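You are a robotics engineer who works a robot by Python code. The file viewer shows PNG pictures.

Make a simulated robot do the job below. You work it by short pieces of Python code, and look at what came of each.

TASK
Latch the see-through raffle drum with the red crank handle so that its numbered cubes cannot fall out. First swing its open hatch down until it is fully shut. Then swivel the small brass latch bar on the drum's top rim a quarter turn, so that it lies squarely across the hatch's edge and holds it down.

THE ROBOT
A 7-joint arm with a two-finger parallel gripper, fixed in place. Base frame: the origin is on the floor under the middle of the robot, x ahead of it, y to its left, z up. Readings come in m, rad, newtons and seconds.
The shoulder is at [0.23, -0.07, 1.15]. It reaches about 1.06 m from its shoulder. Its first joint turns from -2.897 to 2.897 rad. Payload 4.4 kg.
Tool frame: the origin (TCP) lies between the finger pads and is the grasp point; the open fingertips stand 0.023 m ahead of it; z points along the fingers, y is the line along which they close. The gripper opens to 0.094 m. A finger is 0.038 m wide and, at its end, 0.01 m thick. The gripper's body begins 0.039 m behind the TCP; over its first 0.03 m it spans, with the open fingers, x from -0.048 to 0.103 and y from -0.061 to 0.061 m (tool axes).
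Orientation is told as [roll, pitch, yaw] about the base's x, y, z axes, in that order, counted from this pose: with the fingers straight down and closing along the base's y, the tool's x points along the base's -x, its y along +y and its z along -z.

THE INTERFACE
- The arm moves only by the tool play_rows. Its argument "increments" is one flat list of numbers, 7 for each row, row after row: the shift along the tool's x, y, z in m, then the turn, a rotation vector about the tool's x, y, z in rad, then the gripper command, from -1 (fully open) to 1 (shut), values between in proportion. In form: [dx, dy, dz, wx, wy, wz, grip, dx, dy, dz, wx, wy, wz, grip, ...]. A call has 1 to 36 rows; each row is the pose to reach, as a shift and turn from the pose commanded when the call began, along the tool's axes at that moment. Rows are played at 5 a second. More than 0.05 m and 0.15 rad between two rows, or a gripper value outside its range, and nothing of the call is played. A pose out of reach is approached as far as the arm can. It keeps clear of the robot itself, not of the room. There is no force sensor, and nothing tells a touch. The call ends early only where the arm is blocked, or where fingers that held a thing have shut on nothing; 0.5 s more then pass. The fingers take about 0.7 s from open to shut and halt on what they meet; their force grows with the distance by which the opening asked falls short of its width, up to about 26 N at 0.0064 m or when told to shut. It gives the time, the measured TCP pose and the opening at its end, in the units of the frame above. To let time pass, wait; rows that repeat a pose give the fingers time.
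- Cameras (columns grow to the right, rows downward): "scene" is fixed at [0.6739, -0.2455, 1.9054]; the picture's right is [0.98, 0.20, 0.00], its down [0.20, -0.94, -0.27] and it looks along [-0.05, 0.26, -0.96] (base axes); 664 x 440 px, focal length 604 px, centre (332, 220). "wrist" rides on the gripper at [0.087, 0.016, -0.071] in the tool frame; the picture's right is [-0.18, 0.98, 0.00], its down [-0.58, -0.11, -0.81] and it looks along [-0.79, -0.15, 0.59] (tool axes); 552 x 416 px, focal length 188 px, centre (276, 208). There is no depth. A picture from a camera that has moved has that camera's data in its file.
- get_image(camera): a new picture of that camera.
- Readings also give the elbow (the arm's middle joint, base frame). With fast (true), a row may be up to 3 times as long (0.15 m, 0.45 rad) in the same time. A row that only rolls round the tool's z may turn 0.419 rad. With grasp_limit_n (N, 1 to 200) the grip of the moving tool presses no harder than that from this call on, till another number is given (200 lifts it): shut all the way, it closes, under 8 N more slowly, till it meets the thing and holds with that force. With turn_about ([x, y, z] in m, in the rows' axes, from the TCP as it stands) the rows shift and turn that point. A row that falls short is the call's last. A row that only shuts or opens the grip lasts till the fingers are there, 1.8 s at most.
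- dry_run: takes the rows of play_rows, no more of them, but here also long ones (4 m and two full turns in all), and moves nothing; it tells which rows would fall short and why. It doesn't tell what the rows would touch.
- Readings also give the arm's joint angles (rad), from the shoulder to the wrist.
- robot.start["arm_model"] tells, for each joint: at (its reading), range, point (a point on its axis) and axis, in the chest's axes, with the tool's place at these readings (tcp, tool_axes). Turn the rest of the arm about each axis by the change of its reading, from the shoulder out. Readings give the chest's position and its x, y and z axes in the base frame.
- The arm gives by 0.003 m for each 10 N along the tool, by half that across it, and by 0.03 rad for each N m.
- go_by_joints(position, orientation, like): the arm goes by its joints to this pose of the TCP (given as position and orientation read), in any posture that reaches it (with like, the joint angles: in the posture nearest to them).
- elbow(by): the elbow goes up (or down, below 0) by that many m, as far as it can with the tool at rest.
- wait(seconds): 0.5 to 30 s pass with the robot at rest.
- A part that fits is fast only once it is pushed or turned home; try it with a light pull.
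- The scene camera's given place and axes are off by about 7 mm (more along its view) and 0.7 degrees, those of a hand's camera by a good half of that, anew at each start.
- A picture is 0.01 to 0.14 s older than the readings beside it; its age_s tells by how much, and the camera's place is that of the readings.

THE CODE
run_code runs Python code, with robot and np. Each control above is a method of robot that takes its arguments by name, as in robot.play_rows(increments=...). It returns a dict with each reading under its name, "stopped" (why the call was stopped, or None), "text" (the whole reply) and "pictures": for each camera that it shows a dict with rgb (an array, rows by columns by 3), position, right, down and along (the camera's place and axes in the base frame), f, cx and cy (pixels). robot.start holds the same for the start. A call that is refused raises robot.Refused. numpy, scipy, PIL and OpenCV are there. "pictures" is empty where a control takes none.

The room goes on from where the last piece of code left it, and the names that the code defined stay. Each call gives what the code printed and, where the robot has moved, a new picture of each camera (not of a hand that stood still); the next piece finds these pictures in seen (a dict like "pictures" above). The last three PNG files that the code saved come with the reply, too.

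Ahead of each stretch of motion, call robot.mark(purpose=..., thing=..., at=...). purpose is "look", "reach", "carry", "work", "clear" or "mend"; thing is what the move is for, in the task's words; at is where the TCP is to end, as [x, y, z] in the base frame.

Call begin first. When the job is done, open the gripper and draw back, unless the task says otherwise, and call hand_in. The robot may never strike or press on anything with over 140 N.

Request:
begin()

```text
The code runs in /workdir/runs/start0.
time: 0.0
position: [0.5975, -0.0101, 1.3924]
orientation: [0.0, -0.001, 0.0]
finger_gap: 0.0941
joint angles: [-0.096, -0.182, 0.056, 1.963, 0.01, 1.36, 0.15]
elbow: [0.1897, -0.0679, 1.6134]
chest position: [0.2316, 0.0006, 1.1484]
chest axes: [[1.0, -0.0004, -0.001], [0.0004, 1.0, 0.0002], [0.001, -0.0002, 1.0]]
at 0 s; pictures: scene, wrist
```

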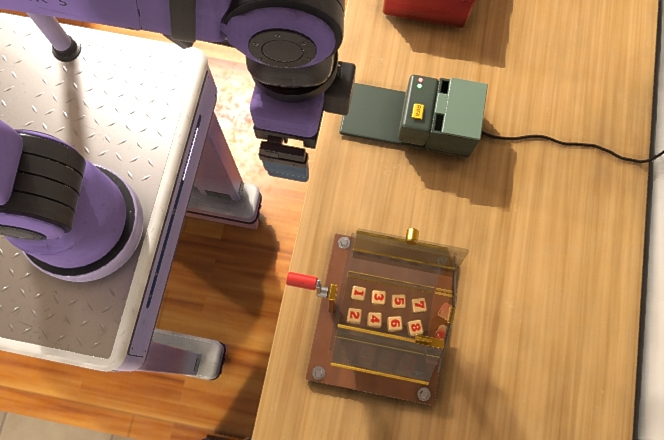

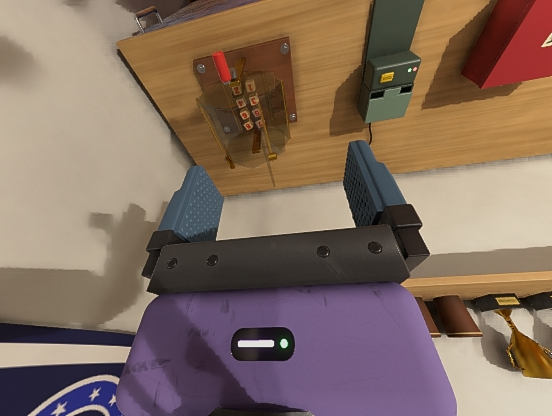

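```python
from PIL import Image
import cv2
S=robot.start
print(S.keys())
print(S['arm_model'])
for k,p in S['pictures'].items():
    print(k,{a:b for a,b in p.items() if a!='rgb'})
def crop(p,box,s,name):
    im=Image.fromarray(np.asarray(p['rgb']).astype(np.uint8)).crop(box)
    im=im.resize((im.width*s,im.height*s),Image.LANCZOS); im.save(name)
sc0=S['pictures']['scene']; wr0=S['pictures']['wrist']
crop(sc0,(280,215,480,415),5,'a.png')
crop(wr0,(175,30,325,200),6,'b.png')
```

```text
dict_keys(['stopped', 'text', 'time', 'position', 'orientation', 'finger_gap', 'joint angles', 'elbow', 'chest position', 'chest axes', 'pictures', 'arm_model'])
{'at': [-0.09669, -0.18134, 0.05637, 1.96332, 0.01047, 1.35944, 0.15027], 'range': [[-2.86234, 2.86234], [-1.46608, 2.05949], [-2.56563, 2.56563], [0.03491, 2.56563], [-2.86234, 2.86234], [-2.00713, 2.00713], [-3.00197, 3.00197]], 'point': [[-0.001, -0.0698, -0.1595], [-0.0011, -0.0698, 0.0005], [-0.0264, -0.0722, 0.1381], [-0.0446, -0.0715, 0.4668], [0.0919, -0.0504, 0.4801], [0.3639, -0.0093, 0.4213], [0.3639, -0.0094, 0.3513]], 'axis': [[0.001, -0.0002, -1.0], [-0.0965, 0.9953, -0.0003], [-0.1805, -0.0172, 0.9834], [-0.1516, 0.9884, -0.0105], [0.967, 0.146, -0.2089], [-0.1494, 0.9888, -0.0003], [0.0009, -0.0002, -1.0]], 'slides': [False, False, False, False, False, False, False], 'tcp': [0.364, -0.0094, 0.2443], 'tool_axes': [[-1.0, 0.0003, -0.0009], [0.0003, 1.0, -0.0002], [0.0009, -0.0002, -1.0]]}
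scene {'position': array([ 0.6739, -0.2455,  1.9054]), 'right': array([0.9788, 0.205 , 0.    ]), 'down': array([ 0.1976, -0.9432, -0.2671]), 'along': array([-0.0548,  0.2614, -0.9637]), 'f': 604.4, 'cx': 332.0, 'cy': 220.0, 'age_s': 0.027}
wrist {'position': array([0.5095, 0.0077, 1.4654]), 'right': array([ 1.842e-01,  9.829e-01, -1.000e-04]), 'down': array([ 0.5826, -0.1091,  0.8055]), 'along': array([ 0.7916, -0.1485, -0.5927]), 'f': 187.9, 'cx': 276.0, 'cy': 208.0, 'age_s': 0.046}
at 0 s; pictures: a.png, b.png
```

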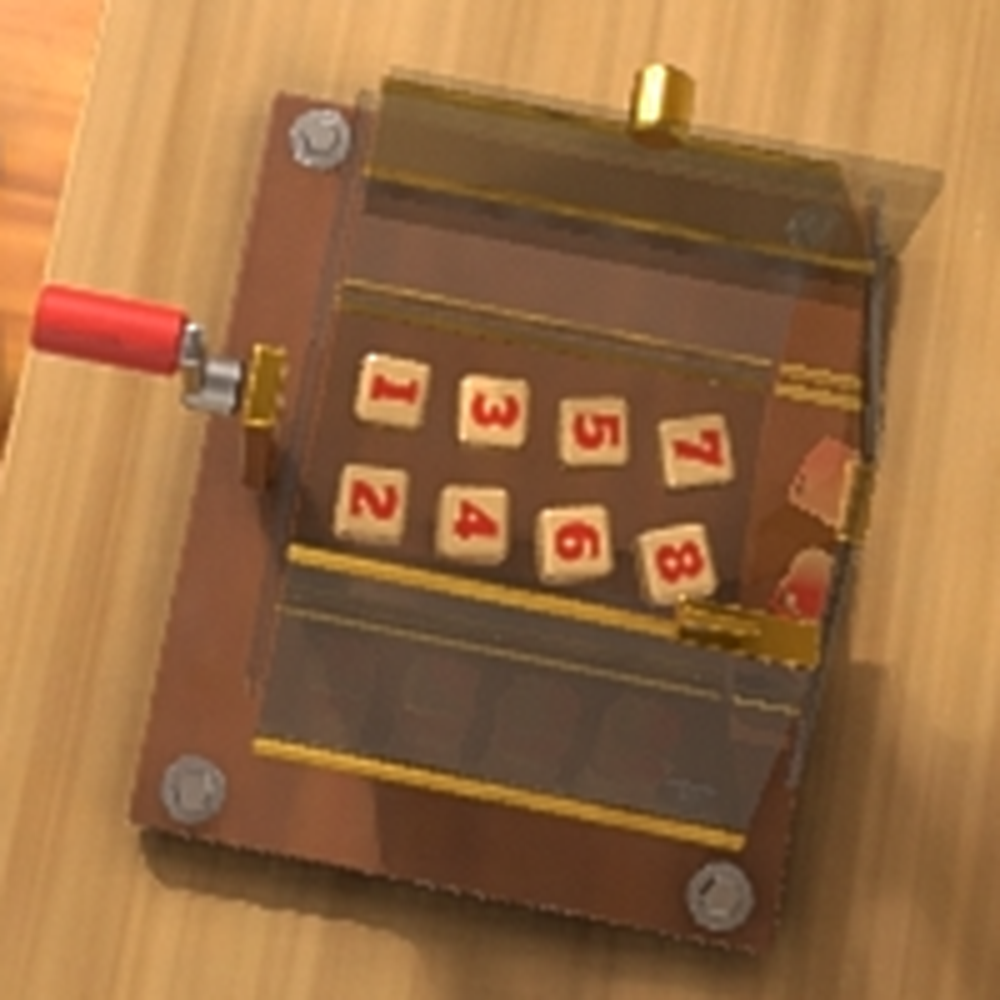

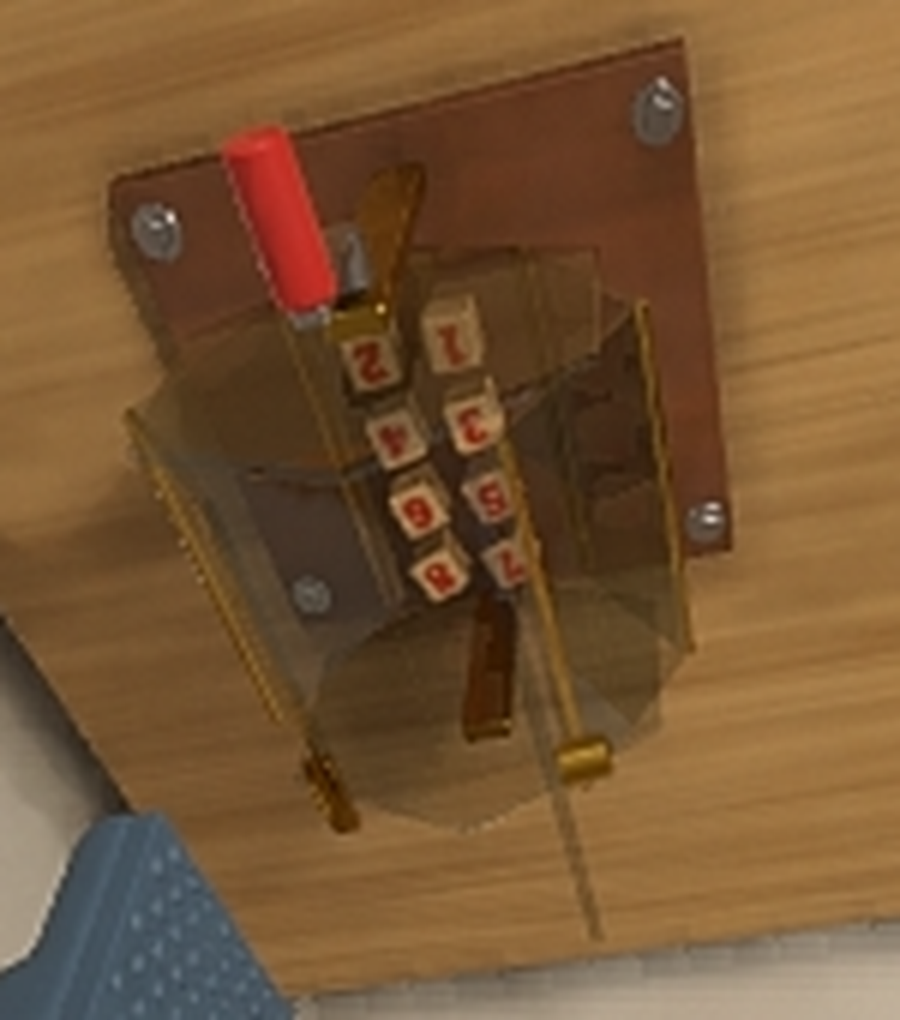

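```python
def getp(cam,n=1):
    ims=[]
    for i in range(n):
        r=robot.get_image(camera=cam); p=r['pictures'][cam]; ims.append(np.asarray(p['rgb']).astype(float))
    p=dict(p); p['rgb']=np.mean(ims,0); return p
def ray(p,u,v):
    d=np.array(p['along'])+np.array(p['right'])*(u-p['cx'])/p['f']+np.array(p['down'])*(v-p['cy'])/p['f']
    return np.array(p['position']),d/np.linalg.norm(d)
def tri(obs):
    A=np.zeros((3,3));b=np.zeros(3);R=[]
    for p,u,v in obs:
        o,d=ray(p,u,v);M=np.eye(3)-np.outer(d,d);A+=M;b+=M@o;R.append((o,M))
    x=np.linalg.solve(A,b);return x,[np.linalg.norm(M@(x-o)) for o,M in R]
def proj(p,X):
    d=np.asarray(X)-np.array(p['position']);z=d@np.array(p['along'])
    return np.stack([p['cx']+p['f']*(d@np.array(p['right']))/z,p['cy']+p['f']*(d@np.array(p['down']))/z],-1)
np.set_printoptions(precision=4,suppress=True)
A=lambda x,y:(sc0,280+x/5,215+y/5)
B=lambda x,y:(wr0,175+x/6,30+y/6)
pts={'bolt_near+y':((320,138),(657,110)),'bolt_near-y':((193,790),(156,230)),'bolt_far-y':((720,895),(311,595)),'bolt_far+y':((812,228),(706,520)),
'knob':((663,103),(585,760)),'red_end':((38,315),(252,140)),'red_in':((185,345),(310,300)),'c1':((393,390),(452,345)),'c2':((371,502),(371,362)),'c8':((678,563),(440,577)),'c7':((697,450),(510,568)),
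'hatch_far_top':((942,172),(597,938)),'latch_end':((818,645),(345,828)),'rim_near':((290,552),(130,412)),'post_top':((265,385),(360,320)),'post_far':((853,500),(488,728)),
'hinge_near':((385,80),(500,435)),'hinge_near2':((385,80),(641,302)),'e2near':((368,172),(641,302)),'e2near_b':((368,172),(500,435)),'latch_piv':((690,618),(315,765))}
for k,(a,b) in pts.items():
    print(k,*tri([A(*a),B(*b)]))
sc1=getp('scene',8); wr1=getp('wrist',8)
print(np.abs(sc1['rgb']-sc0['rgb']).mean())
crop(sc1,(395,315,465,365),14,'a.png')
crop(sc1,(335,220,475,300),8,'c.png')
crop(wr1,(185,60,305,195),8,'b.png')
```

```text
bolt_near+y [ 0.6468 -0.0001  0.8794] [np.float64(0.003636123131225759), np.float64(0.0036361231312259717)]
bolt_near-y [ 0.65   -0.2254  0.8661] [np.float64(0.0033853153656005965), np.float64(0.0033853153656006455)]
bolt_far-y [ 0.8255 -0.223   0.8727] [np.float64(0.0022927484954180155), np.float64(0.002292748495417899)]
bolt_far+y [0.8177 0.0011 0.8847] [np.float64(0.0020450123929404993), np.float64(0.002045012392940667)]
knob [ 0.7362 -0.0435  1.1706] [np.float64(0.0020231647830334363), np.float64(0.0020231647830333895)]
red_end [ 0.5863 -0.1111  1.0679] [np.float64(0.0044167190242176465), np.float64(0.004416719024217521)]
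red_in [ 0.6276 -0.1108  1.0663] [np.float64(0.0037716106564625834), np.float64(0.003771610656462445)]
c1 [ 0.6882 -0.0931  0.9529] [np.float64(0.003753227110894944), np.float64(0.0037532271108948623)]
c2 [ 0.6887 -0.1287  0.9504] [np.float64(0.004092365034698832), np.float64(0.0040923650346988945)]
c8 [ 0.7852 -0.1282  0.9518] [np.float64(0.0031416962629648316), np.float64(0.0031416962629650038)]
c7 [ 0.7844 -0.093   0.9567] [np.float64(0.003093727639931709), np.float64(0.003093727639931473)]
hatch_far_top [ 0.8039 -0.0517  1.1856] [np.float64(0.0009320041652237287), np.float64(0.0009320041652237437)]
latch_end [ 0.8061 -0.1611  1.1015] [np.float64(0.0012196486185314897), np.float64(0.001219648618531669)]
rim_near [ 0.6562 -0.1701  1.0762] [np.float64(0.01073117813406837), np.float64(0.01073117813406835)]
post_top [ 0.6506 -0.1098  1.0196] [np.float64(0.004116538405520489), np.float64(0.004116538405520694)]
post_far [ 0.8228 -0.1093  1.0242] [np.float64(0.0022652391925336284), np.float64(0.0022652391925337546)]
hinge_near [ 0.6607 -0.0466  1.124 ] [np.float64(0.006624533943800576), np.float64(0.0066245339438004746)]
hinge_near2 [ 0.6657 -0.0115  1.0167] [np.float64(0.002616501653511609), np.float64(0.002616501653511619)]
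e2near [ 0.6723 -0.0221  0.9774] [np.float64(0.014003386644755377), np.float64(0.014003386644755233)]
e2near_b [ 0.6671 -0.0581  1.0928] [np.float64(0.002539214887307565), np.float64(0.0025392148873075574)]
latch_piv [ 0.7724 -0.1609  1.1016] [np.float64(0.0015131022881591813), np.float64(0.001513102288159283)]
0.6869510713307777
at 0 s; pictures: a.png, c.png, b.png
```

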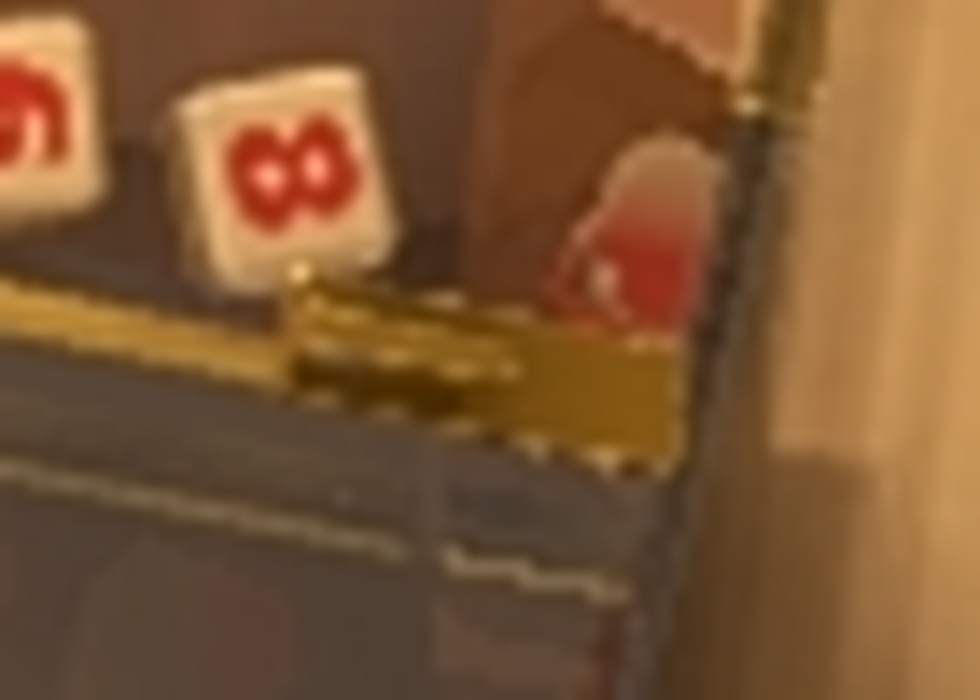

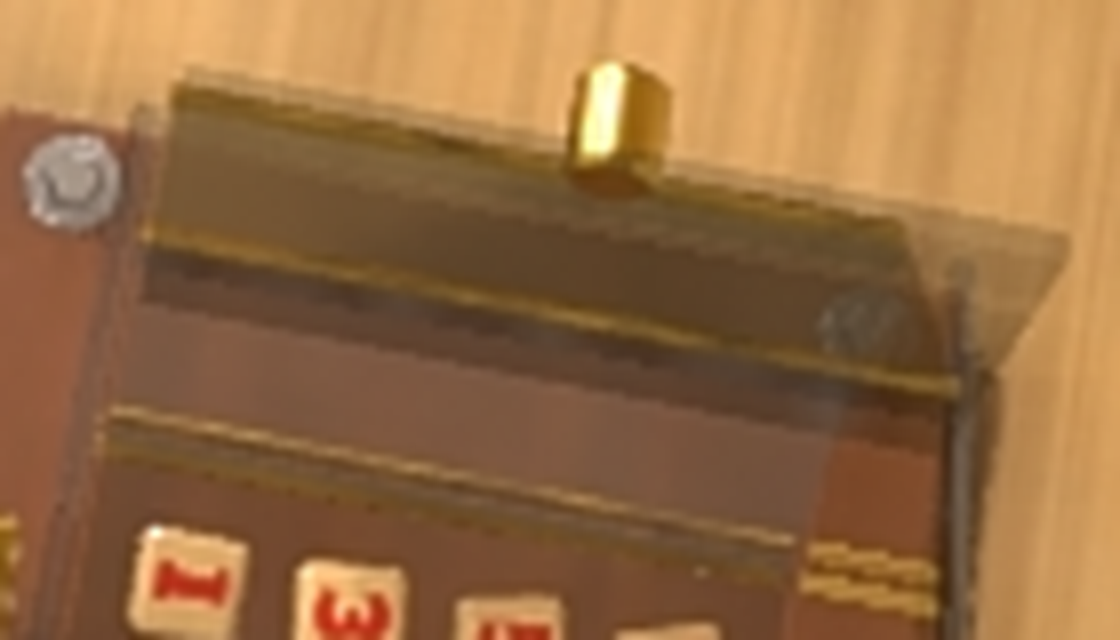

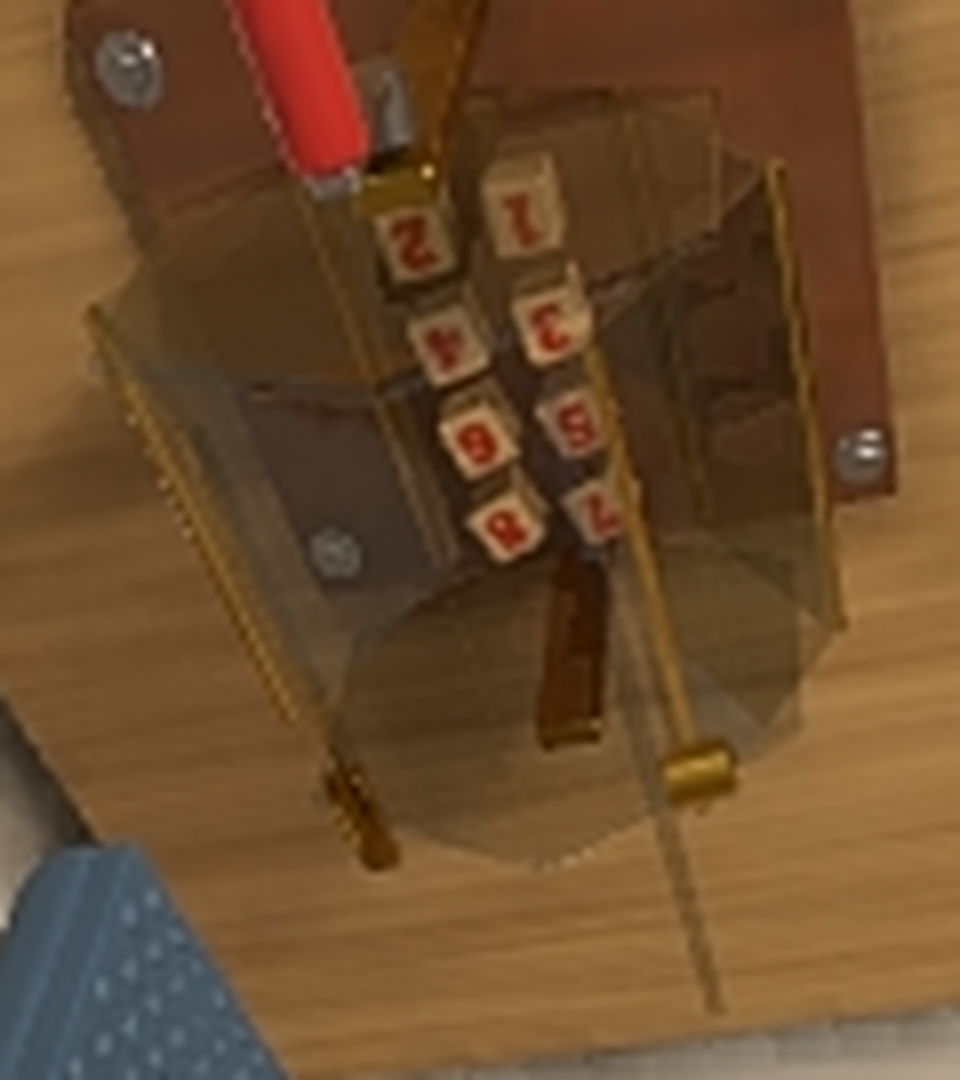

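```python
crop(sc1,(240,50,500,200),4,'a.png')
crop(wr1,(130,30,450,300),4,'b.png')
def enh(p,box,s,name,g=0.8):
    a=np.asarray(p['rgb']).astype(np.float32)[box[1]:box[3],box[0]:box[2]]
    a=cv2.resize(a,None,fx=s,fy=s,interpolation=cv2.INTER_CUBIC)
    lo=np.percentile(a,0.5,axis=(0,1));hi=np.percentile(a,99.5,axis=(0,1))
    a=np.clip((a-lo)/(hi-lo),0,1)**g*255
    Image.fromarray(a.astype(np.uint8)).save(name)
enh(wr1,(212,145,248,178),26,'c.png')
```

```text
at 0 s; pictures: a.png, b.png, c.png
```

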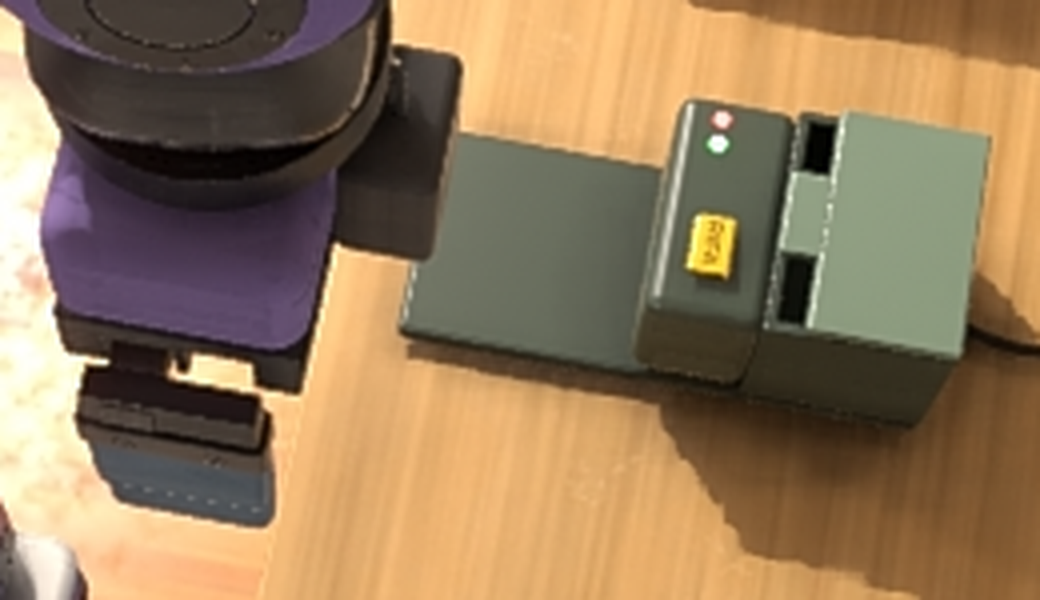

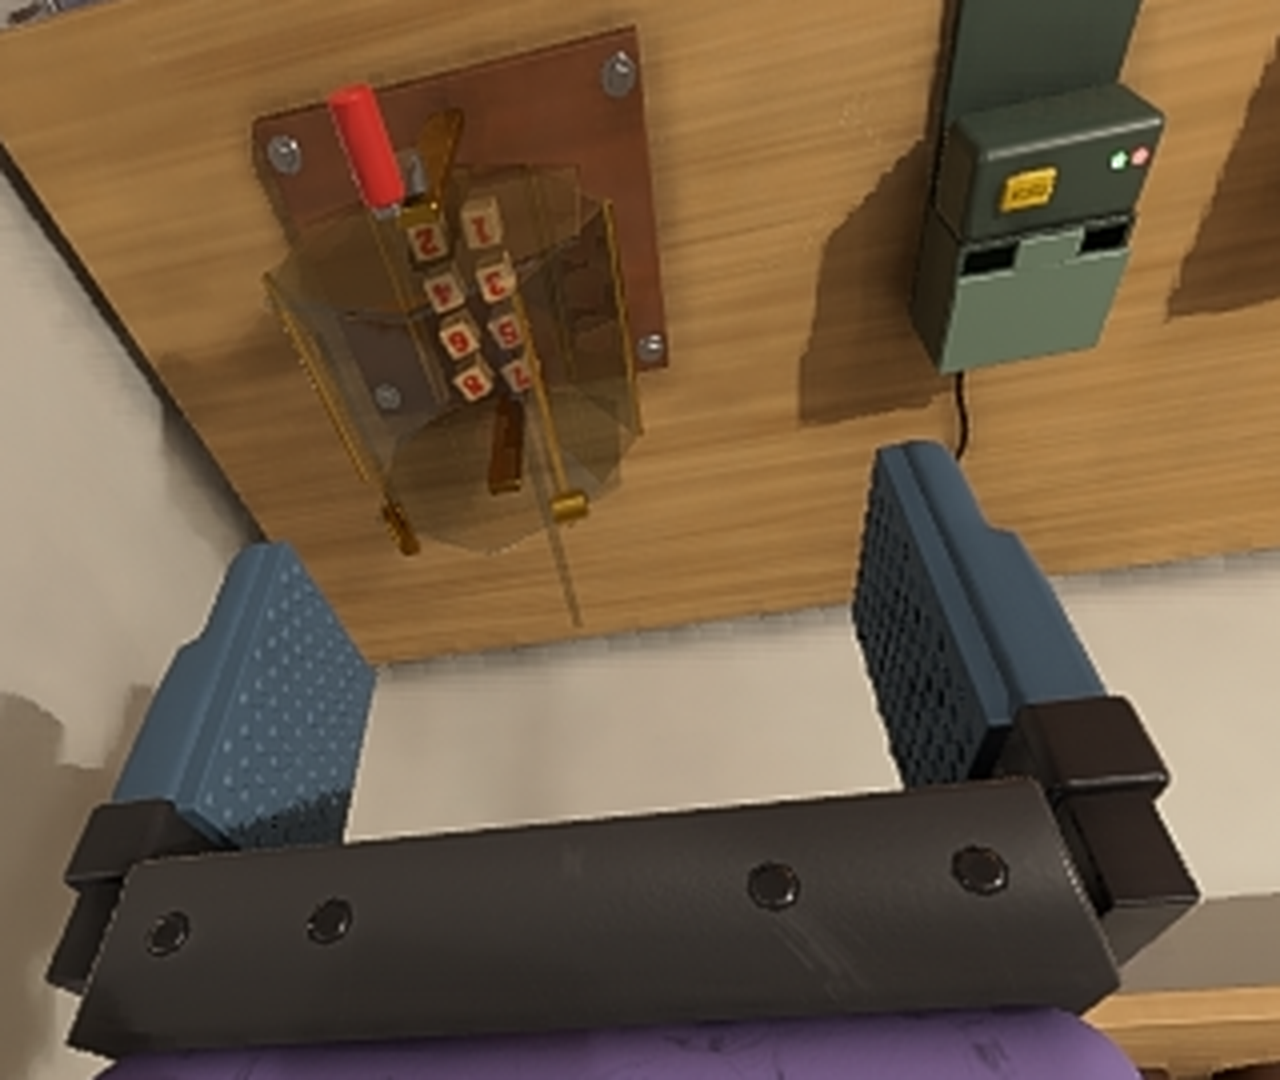

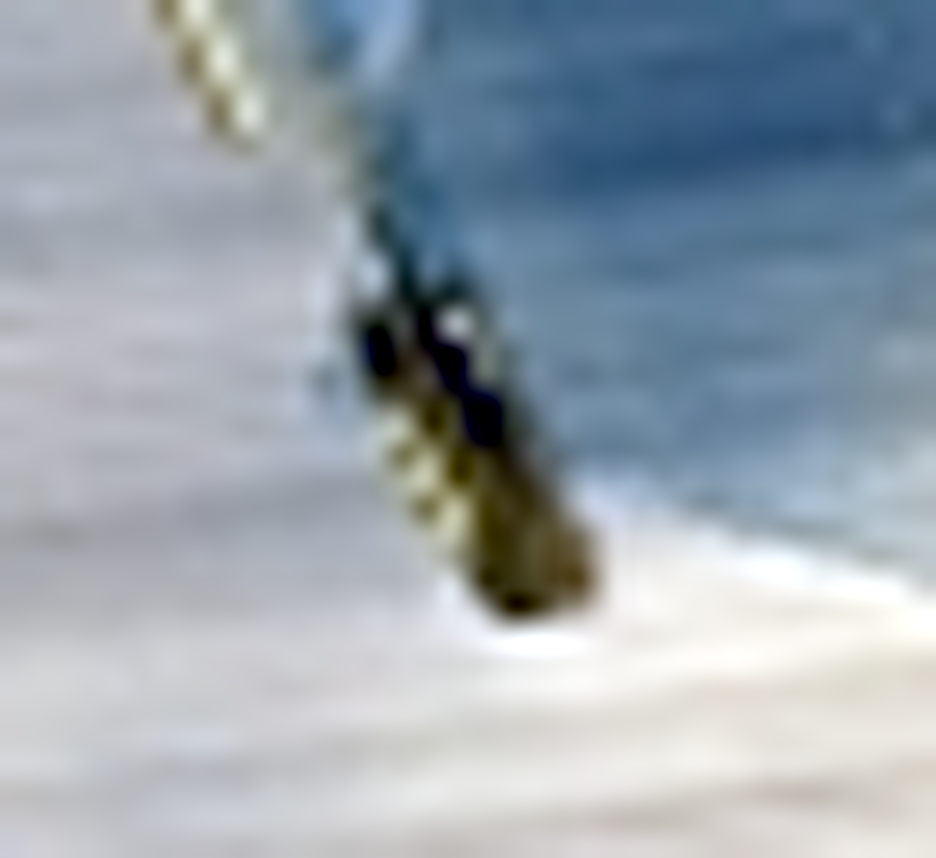

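```python
from scipy.spatial.transform import Rotation as Rot, Slerp
A2=lambda x,y:(sc0,240+x/4,50+y/4)
B2=lambda x,y:(wr0,130+x/4,30+y/4)
for k,(a,b) in {'g1':((961,357),(943,372)),'g2':((990,137),(1096,346)),'btn':((713,245),(1029,189)),'led':((718,145),(1119,160))}.items():
    print(k,*tri([A2(*a),B2(*b)]))
R0=np.diag([-1.,1,-1])
def Rof(rpy): return Rot.from_euler('xyz',rpy).as_matrix()@R0
def rpyof(R): return Rot.from_matrix(R@R0.T).as_euler('xyz')
cmd={'p':np.array(S['position']),'R':Rof(S['orientation']),'g':-1.0}
def g_of(gap): return float(np.clip(1-2*gap/0.094,-1,1))
def rows_of(poses,c=None):
    c=c or cmd; out=[]
    for p,R,g in poses:
        out+=list(c['R'].T@(p-c['p']))+list(Rot.from_matrix(c['R'].T@R).as_rotvec())+[g]
    return [float(x) for x in out]
def show(r):
    print({k:r[k] for k in ['time','position','orientation','finger_gap','joint angles','elbow','stopped']})
def play(poses,**kw):
    r=robot.play_rows(increments=rows_of(poses),**kw)
    cmd['p'],cmd['R'],cmd['g']=np.array(poses[-1][0]),np.array(poses[-1][1]),poses[-1][2]
    show(r); print('cmd',cmd['p'],rpyof(cmd['R'])); return r
d=np.radians
ps=[(np.array([0.69,0.01,1.27]),Rof([d(-50),0,0]),0),(np.array([0.736,0.02,1.165]),Rof([d(-96),0,0]),0),(np.array([0.736,-0.024,1.168]),Rof([d(-96),0,0]),0),
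(np.array([0.736,-0.09,1.168]),Rof([d(-45),0,0]),0),(np.array([0.736,-0.136,1.125]),Rof([0,0,0]),0),(np.array([0.78,-0.161,1.13]),Rof([0,0,0]),0),(np.array([0.78,-0.161,1.13]),Rof([0,0,d(90)]),0)]
print(robot.dry_run(increments=rows_of(ps))['text'])
```

```text
g1 [0.8367 0.2035 0.9562] [np.float64(0.0011809656667489514), np.float64(0.0011809656667490004)]
g2 [0.833  0.3019 0.9628] [np.float64(0.001056263172778824), np.float64(0.0010562631727788296)]
btn [0.7247 0.2286 0.9637] [np.float64(0.0006042153909259001), np.float64(0.0006042153909258432)]
led [0.7188 0.2746 0.9643] [np.float64(0.00013894638810033042), np.float64(0.00013894638810027287)]
every row is in reach
at 0 s; pictures: scene, wrist
```

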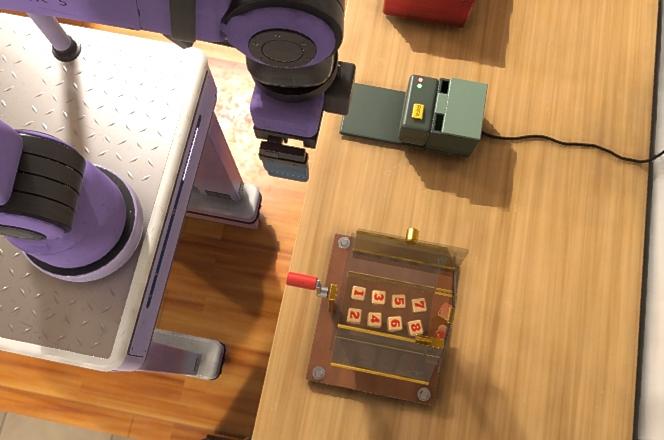

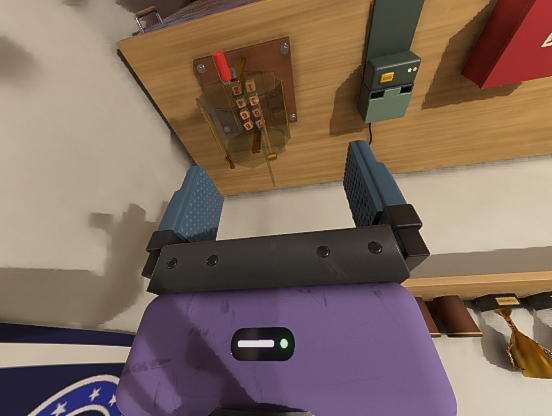

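```python
def ease(n,a=0.25):
    t=np.linspace(0,1,2001); v=np.clip(np.minimum(t/a,(1-t)/a),0,1); v=0.5-0.5*np.cos(np.pi*v)*1.0; v=v*0.85+0.15
    s=np.cumsum(v); s=(s-s[0])/(s[-1]-s[0]); return np.interp(np.arange(1,n+1)/n,t,s)
def line(p1,R1,g1,n,c=None):
    c=c or cmd; sl=Slerp([0,1],Rot.from_matrix([c['R'],R1]))
    return [(c['p']+(np.array(p1)-c['p'])*s,sl(min(s,1)).as_matrix(),c['g']+(g1-c['g'])*s) for s in ease(n)]
robot.mark(purpose='reach',thing="the hatch's knob",at=[0.736,-0.024,1.168])
r=play(line([0.69,0.012,1.262],Rof([d(-52),0,0]),g_of(0.05),10))
wr2=getp('wrist',6); sc2=getp('scene',6); r2=r
crop(wr2,(130,20,430,260),4,'a.png')
```

```text
{'time': 3.0, 'position': [0.6874, 0.0119, 1.2604], 'orientation': [-0.903, 0.003, -0.005], 'finger_gap': 0.0517, 'joint angles': [-0.253, 0.25, 0.23, 1.983, -0.82, 1.504, 0.81], 'elbow': [0.3779, -0.0223, 1.5924], 'stopped': None}
cmd [0.69  0.012 1.262] [-0.9076  0.      0.    ]
at 3 s; pictures: scene, wrist, a.png
```

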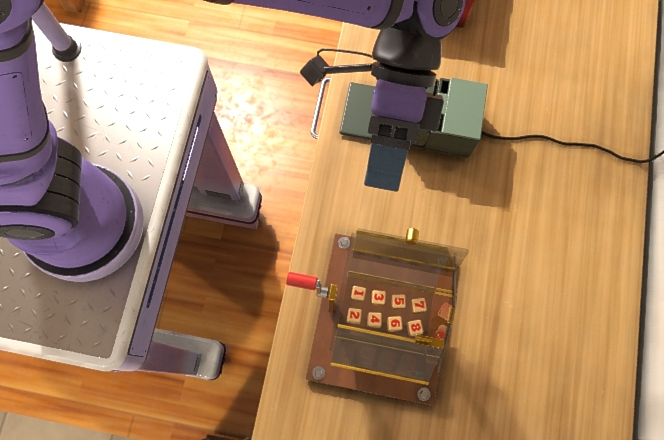

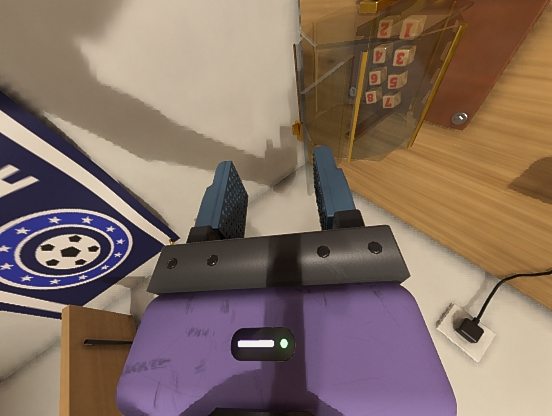

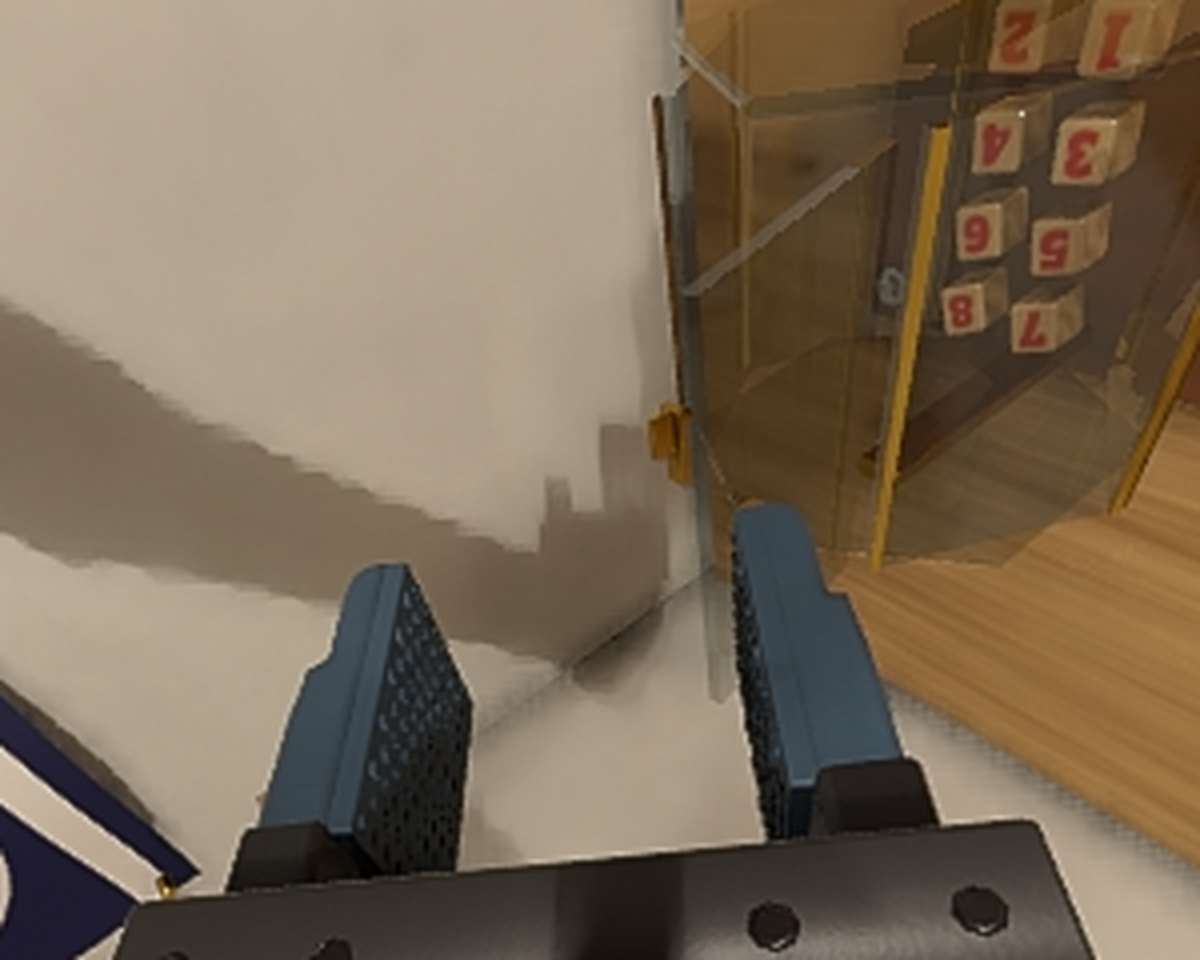

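```python
M=S['arm_model']
def fk(q,r=S):
    T=np.eye(4)
    for a,p,q0,qq in zip(M['axis'],M['point'],M['at'],q):
        a=np.array(a)/np.linalg.norm(a);p=np.array(p);Rr=Rot.from_rotvec(a*(qq-q0)).as_matrix()
        Ti=np.eye(4);Ti[:3,:3]=Rr;Ti[:3,3]=p-Rr@p;T=T@Ti
    C=np.array(r['chest axes']).T
    return np.array(r['chest position'])+C@(T[:3,:3]@np.array(M['tcp'])+T[:3,3]), C@T[:3,:3]@np.array(M['tool_axes']).T
for rr in (S,r2):
    p,R=fk(rr['joint angles']);print(p,rpyof(R),rr['position'],rr['orientation'],rr['chest position'],rr['chest axes'])
for rr,w in ((S,wr0),(r2,wr2)):
    R=Rof(rr['orientation']);print(R.T@(w['position']-np.array(rr['position'])),R.T@w['right'],R.T@w['down'],R.T@w['along'])
enh(wr2,(280,0,480,200),5,'a.png',1.0)
crop(wr2,(284,110,316,148),24,'b.png')
crop(sc2,(350,130,430,200),12,'c.png')
```

```text
[ 0.5957 -0.0095  1.3927] [-0.0004 -0.0004 -0.0014] [0.5975, -0.0101, 1.3924] [0.0, -0.001, 0.0] [0.2316, 0.0006, 1.1484] [[1.0, -0.0004, -0.001], [0.0004, 1.0, 0.0002], [0.001, -0.0002, 1.0]]
[0.6859 0.0127 1.2623] [-0.9016  0.001  -0.0036] [0.6874, 0.0119, 1.2604] [-0.903, 0.003, -0.005] [0.2318, 0.0009, 1.1483] [[1.0, 0.0, -0.0012], [0.0, 1.0, 0.0], [0.0012, 0.0, 1.0]]
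[ 0.0879  0.0178 -0.0731] [-0.1842  0.9829  0.0003] [-0.5834 -0.1091 -0.8049] [-0.791  -0.1485  0.5935]
[ 0.0888  0.0144 -0.073 ] [-0.1818  0.9834 -0.0006] [-0.5799 -0.1076 -0.8075] [-0.7941 -0.1464  0.5897]
at 3 s; pictures: a.png, b.png, c.png
```

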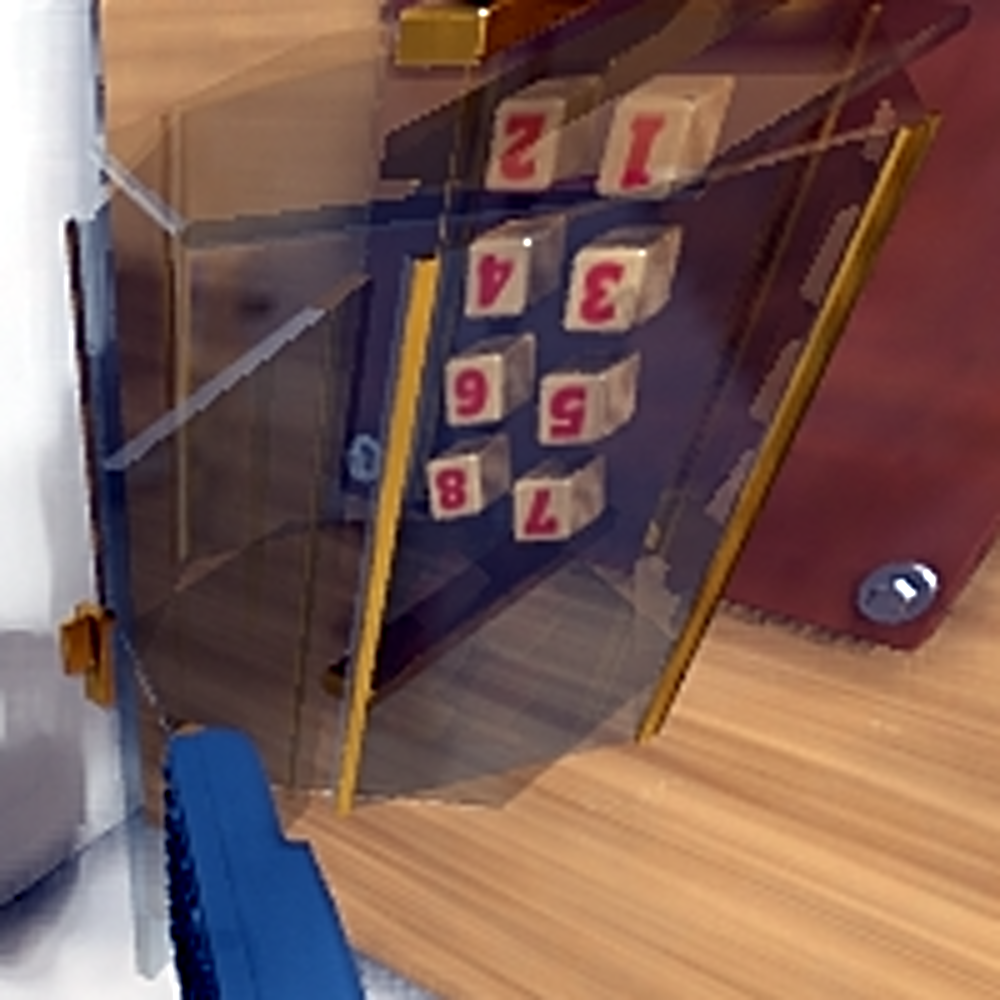

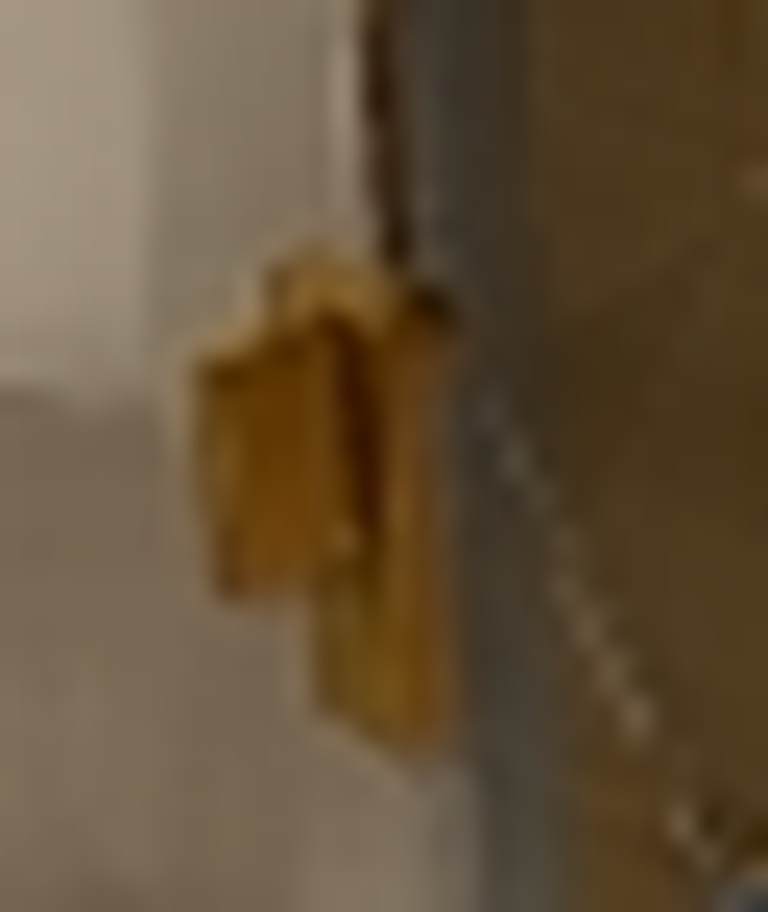

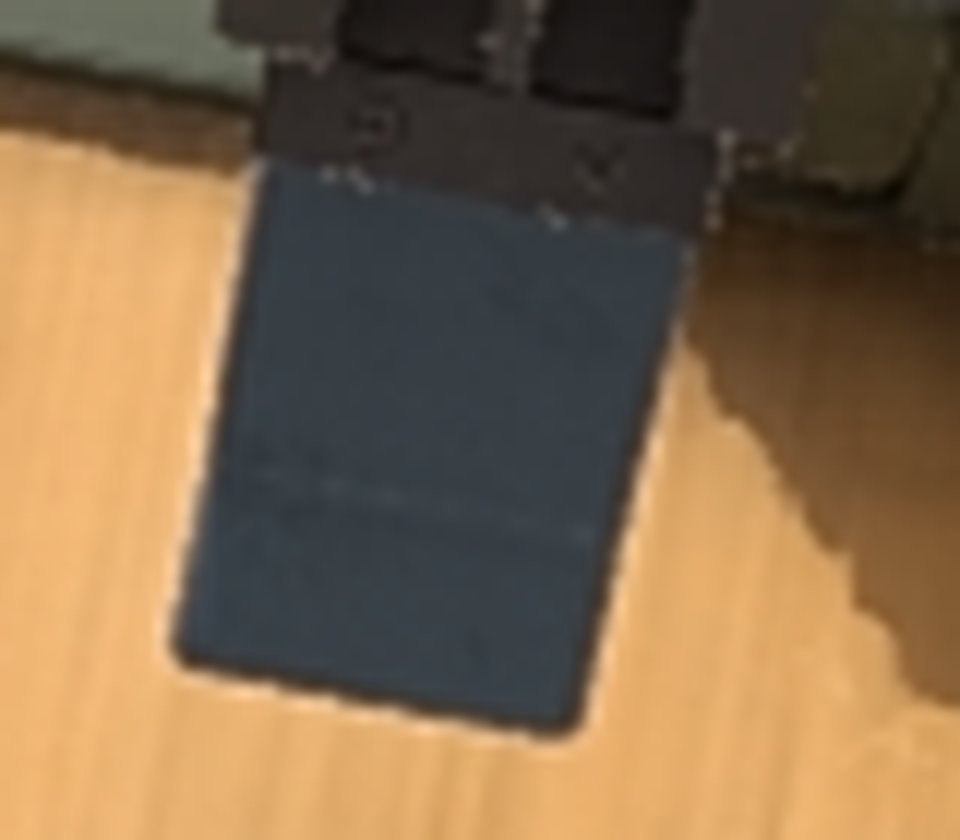

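```python
from scipy.optimize import least_squares
# observations: view -> name -> (u,v)
def mk(x0,y0,s,dct): return {k:(x0+x/s,y0+y/s) for k,(x,y) in dct.items()}
OBS={'sc':mk(280,215,5,{'b_n+':(320,138),'b_n-':(193,790),'b_f-':(720,895),'b_f+':(812,228),'knob':(663,103),'red_end':(38,315),'c1':(394,389),'c2':(372,501),'c3':(494,410),'c4':(473,522),'c5':(594,430),'c6':(576,541),'c7':(698,450),'c8':(680,562),'post':(265,385),'h_far':(940,172),'s+n':(385,80),'s+f':(838,165),'rim_n':(290,552),'hin_n':(368,172),'hin_f':(872,268)}),
'w0':mk(175,30,6,{'b_n+':(657,110),'b_n-':(156,230),'b_f-':(311,595),'b_f+':(706,520),'knob':(585,760),'red_end':(252,140),'post':(360,320)}),
'w2':mk(280,0,5,{'b_f+':(898,592),'b_f-':(364,456),'c1':(641,149),'c2':(521,146),'c3':(601,291),'c4':(496,280),'c5':(568,411),'c6':(470,393),'c7':(540,512),'c8':(451,489),'post':(438,38),'h_far':(150,975),'s+n':(920,123),'s+f':(648,738),'hin_n':(425,262),'hin_f':(345,812),'rim_n':(73,220)})}
OBS['w0'].update(mk(185,60,8,{'c1':(519,219),'c2':(413,243),'c3':(550,327),'c4':(447,349),'c5':(575,425),'c6':(478,444),'c7':(599,516),'c8':(507,532),'h_far':(715,1008),'s+n':(776,163),'s+f':(838,628),'hin_n':(572,268),'hin_f':(702,808)}))
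OBS['sc'].update(mk(240,50,4,{'g1':(961,357),'g2':(990,137),'led':(718,145),'led2':(722,119)}))
OBS['w0'].update(mk(130,30,4,{'g1':(943,372),'g2':(1096,346),'led':(1119,160),'led2':(1140,156)}))
CT=np.array([0.0875,0.016,-0.0715]); 
CR=Rot.from_matrix(np.array([[-0.183,0.9831,0.0],[-0.5816,-0.1083,-0.8062],[-0.7925,-0.1475,0.5916]]).T).as_matrix()
def camR(p): return Rot.from_matrix(np.array([p['right'],p['down'],p['along']]).T).as_matrix()
def toolpose(rr,w):
    # fuse TCP reading, camera reading and FK
    R1=Rof(rr['orientation']);p1=np.array(rr['position'])
    R2=camR(w)@CR.T; p3,R3=fk(rr['joint angles'])
    R=Rot.from_matrix([R1,R2,R3]).mean([1,1,2]).as_matrix()
    p2=np.array(w['position'])-R@CT
    return (p1+p2+p3)/3,R
VIEWS={'w0':toolpose(S,wr0),'w2':toolpose(r2,wr2)}
# points fixed on the tool: (view, toolview, xyz in tool, uv, sigma)
TOOL=[('sc','w2',[0.0185,-0.0517/2-0.005,0.023],(350+168/12,130+665/12),1.5),('sc','w2',[-0.0185,-0.0517/2-0.005,0.023],(350+580/12,130+745/12),1.5)]
for v,gap,x0,y0,uv in (('w0',0.0941,130,30,[(290,542),(377,672),(880,446),(853,606)]),('w2',0.0517,130,20,[(405,563),(472,707),(737,508),(735,660)])):
    for (sx,sy),(x,y) in zip([(1,-1),(-1,-1),(1,1),(-1,1)],uv):
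        TOOL.append((v,v,[sx*0.018,sy*gap/2,0.0225],(x0+x/4,y0+y/4),1.5))
def cams(x):
    out={}; tp={}
    R=camR(sc0)@Rot.from_rotvec(x[3:6]).as_matrix(); out['sc']=dict(position=sc0['position']+x[0:3],right=R[:,0],down=R[:,1],along=R[:,2],f=sc0['f'],cx=332.,cy=220.)
    for i,(k,(p,Rt)) in enumerate(VIEWS.items()):
        e=x[12+6*i:18+6*i]; Rt=Rt@Rot.from_rotvec(e[3:]).as_matrix(); p=p+e[:3]; tp[k]=(p,Rt)
        R=Rt@CR@Rot.from_rotvec(x[9:12]).as_matrix()
        out[k]=dict(position=p+Rt@(CT+x[6:9]),right=R[:,0],down=R[:,1],along=R[:,2],f=wr0['f'],cx=276.,cy=208.)
    return out,tp
def BA(verbose=True):
    n0=12+6*len(VIEWS); c0,_=cams(np.zeros(n0))
    names=sorted({k for o in OBS.values() for k in o if sum(k in oo for oo in OBS.values())>1})
    X0=np.array([tri([(c0[v],*o[k]) for v,o in OBS.items() if k in o])[0] for k in names])
    sig=np.array([.005,.005,.008]+[.008]*3+[.003]*3+[.005]*3+([.0007]*3+[.0012]*3)*len(VIEWS))
    def res(x):
        c,tp=cams(x);P=dict(zip(names,x[n0:].reshape(-1,3)));r=[x[:n0]/sig]
        for v,o in OBS.items():
            ks=[k for k in o if k in P]
            r.append(((proj(c[v],np.array([P[k] for k in ks]))-np.array([o[k] for k in ks]))/0.5).ravel())
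        for v,tv,X,uv,s in TOOL: r.append((proj(c[v],tp[tv][0]+tp[tv][1]@np.array(X))-uv)/s)
        for grp in (['b_n+','b_n-','b_f+','b_f-'],['c%d'%i for i in range(1,9)],['hin_n','hin_f'],['s+n','s+f'],['g1','g2']):
            z=np.array([P[k][2] for k in grp]); r.append((z-z.mean())/0.0005)
        return np.concatenate(r)
    s=least_squares(res,np.r_[np.zeros(n0),X0.ravel()],loss='soft_l1',f_scale=2,x_scale=0.001)
    c,tp=cams(s.x);P=dict(zip(names,s.x[n0:].reshape(-1,3)))
    if verbose:
        print(s.cost);print(s.x[:n0].reshape(-1,6))
        for k in names: print(k,P[k],{v:np.round(proj(c[v],P[k])-o[k],1).tolist() for v,o in OBS.items() if k in o})
        print([np.round(proj(c[v],tp[tv][0]+tp[tv][1]@np.array(X))-uv,1).tolist() for v,tv,X,uv,_ in TOOL])
    return c,tp,P,s.x
C,TP,P,xs=BA()
```

```text
60.64292810979999
[[-0.0018  0.0009 -0.0001 -0.0006  0.0076  0.0114]
 [ 0.0031  0.0003 -0.0036  0.0048  0.0008  0.    ]
 [ 0.0002  0.0003 -0.0002  0.      0.0004 -0.0003]
 [-0.0001 -0.0003  0.0002  0.     -0.0001  0.0001]]
b_f+ [0.8263 0.0033 0.8628] {'sc': [0.3, 0.5], 'w0': [0.0, 0.1], 'w2': [0.4, -0.2]}
b_f- [ 0.8278 -0.2252  0.8626] {'sc': [-0.3, -0.0], 'w0': [-0.1, -0.1], 'w2': [-0.0, 0.5]}
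b_n+ [0.6493 0.0027 0.8626] {'sc': [-0.3, -0.1], 'w0': [-0.0, 0.4]}
b_n- [ 0.6497 -0.2256  0.8626] {'sc': [-0.2, -0.1], 'w0': [-0.0, 0.3]}
c1 [ 0.6901 -0.0929  0.9414] {'sc': [-0.1, 0.2], 'w0': [0.3, -0.1], 'w2': [-0.0, 0.1]}
c2 [ 0.6901 -0.129   0.9414] {'sc': [0.2, -0.0], 'w0': [-0.1, -0.2], 'w2': [-0.1, -0.0]}
c3 [ 0.7228 -0.0931  0.9414] {'sc': [-0.0, -0.0], 'w0': [-0.0, -0.2], 'w2': [-0.0, 0.1]}
c4 [ 0.7229 -0.1289  0.9413] {'sc': [0.3, -0.3], 'w0': [-0.0, -0.3], 'w2': [-0.4, -0.1]}
c5 [ 0.7556 -0.0932  0.9414] {'sc': [0.2, -0.0], 'w0': [0.0, -0.2], 'w2': [-0.1, -0.1]}
c6 [ 0.7558 -0.1291  0.9415] {'sc': [0.2, 0.1], 'w0': [-0.1, -0.2], 'w2': [0.1, -0.1]}
c7 [ 0.7888 -0.0931  0.9414] {'sc': [-0.0, -0.0], 'w0': [0.0, -0.5], 'w2': [-0.1, 0.2]}
c8 [ 0.7888 -0.1291  0.9414] {'sc': [0.0, -0.0], 'w0': [-0.2, -0.3], 'w2': [-0.0, 0.2]}
g1 [0.8493 0.2145 0.9301] {'sc': [0.0, -0.3], 'w0': [-0.5, 0.0]}
g2 [0.8488 0.3214 0.9301] {'sc': [0.1, 0.1], 'w0': [0.1, -0.2]}
h_far [ 0.8081 -0.0515  1.1779] {'sc': [-0.2, 0.3], 'w0': [0.4, -0.3], 'w2': [-0.1, 0.3]}
hin_f [ 0.8108 -0.0572  1.0869] {'sc': [0.2, -0.1], 'w0': [0.2, -0.5], 'w2': [-0.3, -0.1]}
hin_n [ 0.669  -0.0582  1.0869] {'sc': [-0.4, 0.4], 'w0': [1.6, 9.7], 'w2': [0.0, -0.3]}
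knob [ 0.7397 -0.0432  1.164 ] {'sc': [0.0, -0.0], 'w0': [-0.0, -0.0]}
led [0.7302 0.2966 0.9258] {'sc': [0.0, -0.1], 'w0': [-0.1, -0.0]}
led2 [0.7298 0.308  0.9279] {'sc': [-0.0, 0.2], 'w0': [0.2, 0.1]}
post [ 0.6514 -0.1103  1.0169] {'sc': [0.2, -0.2], 'w0': [-0.9, 0.6], 'w2': [0.2, -0.2]}
red_end [ 0.5863 -0.1105  1.0641] {'sc': [0.3, -0.1], 'w0': [-0.3, -0.2]}
rim_n [ 0.6683 -0.1641  1.0876] {'sc': [0.2, -0.0], 'w2': [-0.0, -0.1]}
s+f [ 0.8098 -0.0092  1.0049] {'sc': [0.0, 0.2], 'w0': [0.5, -0.3], 'w2': [-0.1, -0.0]}
s+n [ 0.6684 -0.0095  1.0049] {'sc': [-0.5, 0.0], 'w0': [-0.0, 0.4], 'w2': [0.1, 0.1]}
[[-0.1, -1.2], [-1.5, -1.6], [-0.5, -1.1], [-0.4, 0.3], [-0.5, 0.1], [0.1, 2.1], [1.1, -1.0], [0.8, -1.5], [-1.1, 0.2], [0.7, 2.1]]
at 3 s; pictures: none, as the robot has not moved
```

```python
del OBS['w0']['hin_n']
r=play(line([0.742,0.006,1.160],Rof([d(-95),0,0]),g_of(0.04),9))
wr3=getp('wrist',6); sc3=getp('scene',6); r3=r
VIEWS['w3']=toolpose(r3,wr3); print(VIEWS['w3'][0],rpyof(VIEWS['w3'][1]))
crop(wr3,(220,0,460,200),5,'a.png')
crop(sc3,(370,170,480,280),9,'b.png')
```

```text
{'time': 5.2, 'position': [0.7387, 0.0069, 1.1602], 'orientation': [-1.659, 0.002, -0.001], 'finger_gap': 0.0399, 'joint angles': [-0.518, 0.684, -0.072, 1.943, -1.183, 1.836, 1.075], 'elbow': [0.5151, 0.0869, 1.4856], 'stopped': None}
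cmd [0.742 0.006 1.16 ] [-1.6581  0.      0.    ]
[0.7389 0.007  1.1609] [-1.6596  0.0008 -0.0026]
at 5 s; pictures: scene, wrist, a.png, b.png
```

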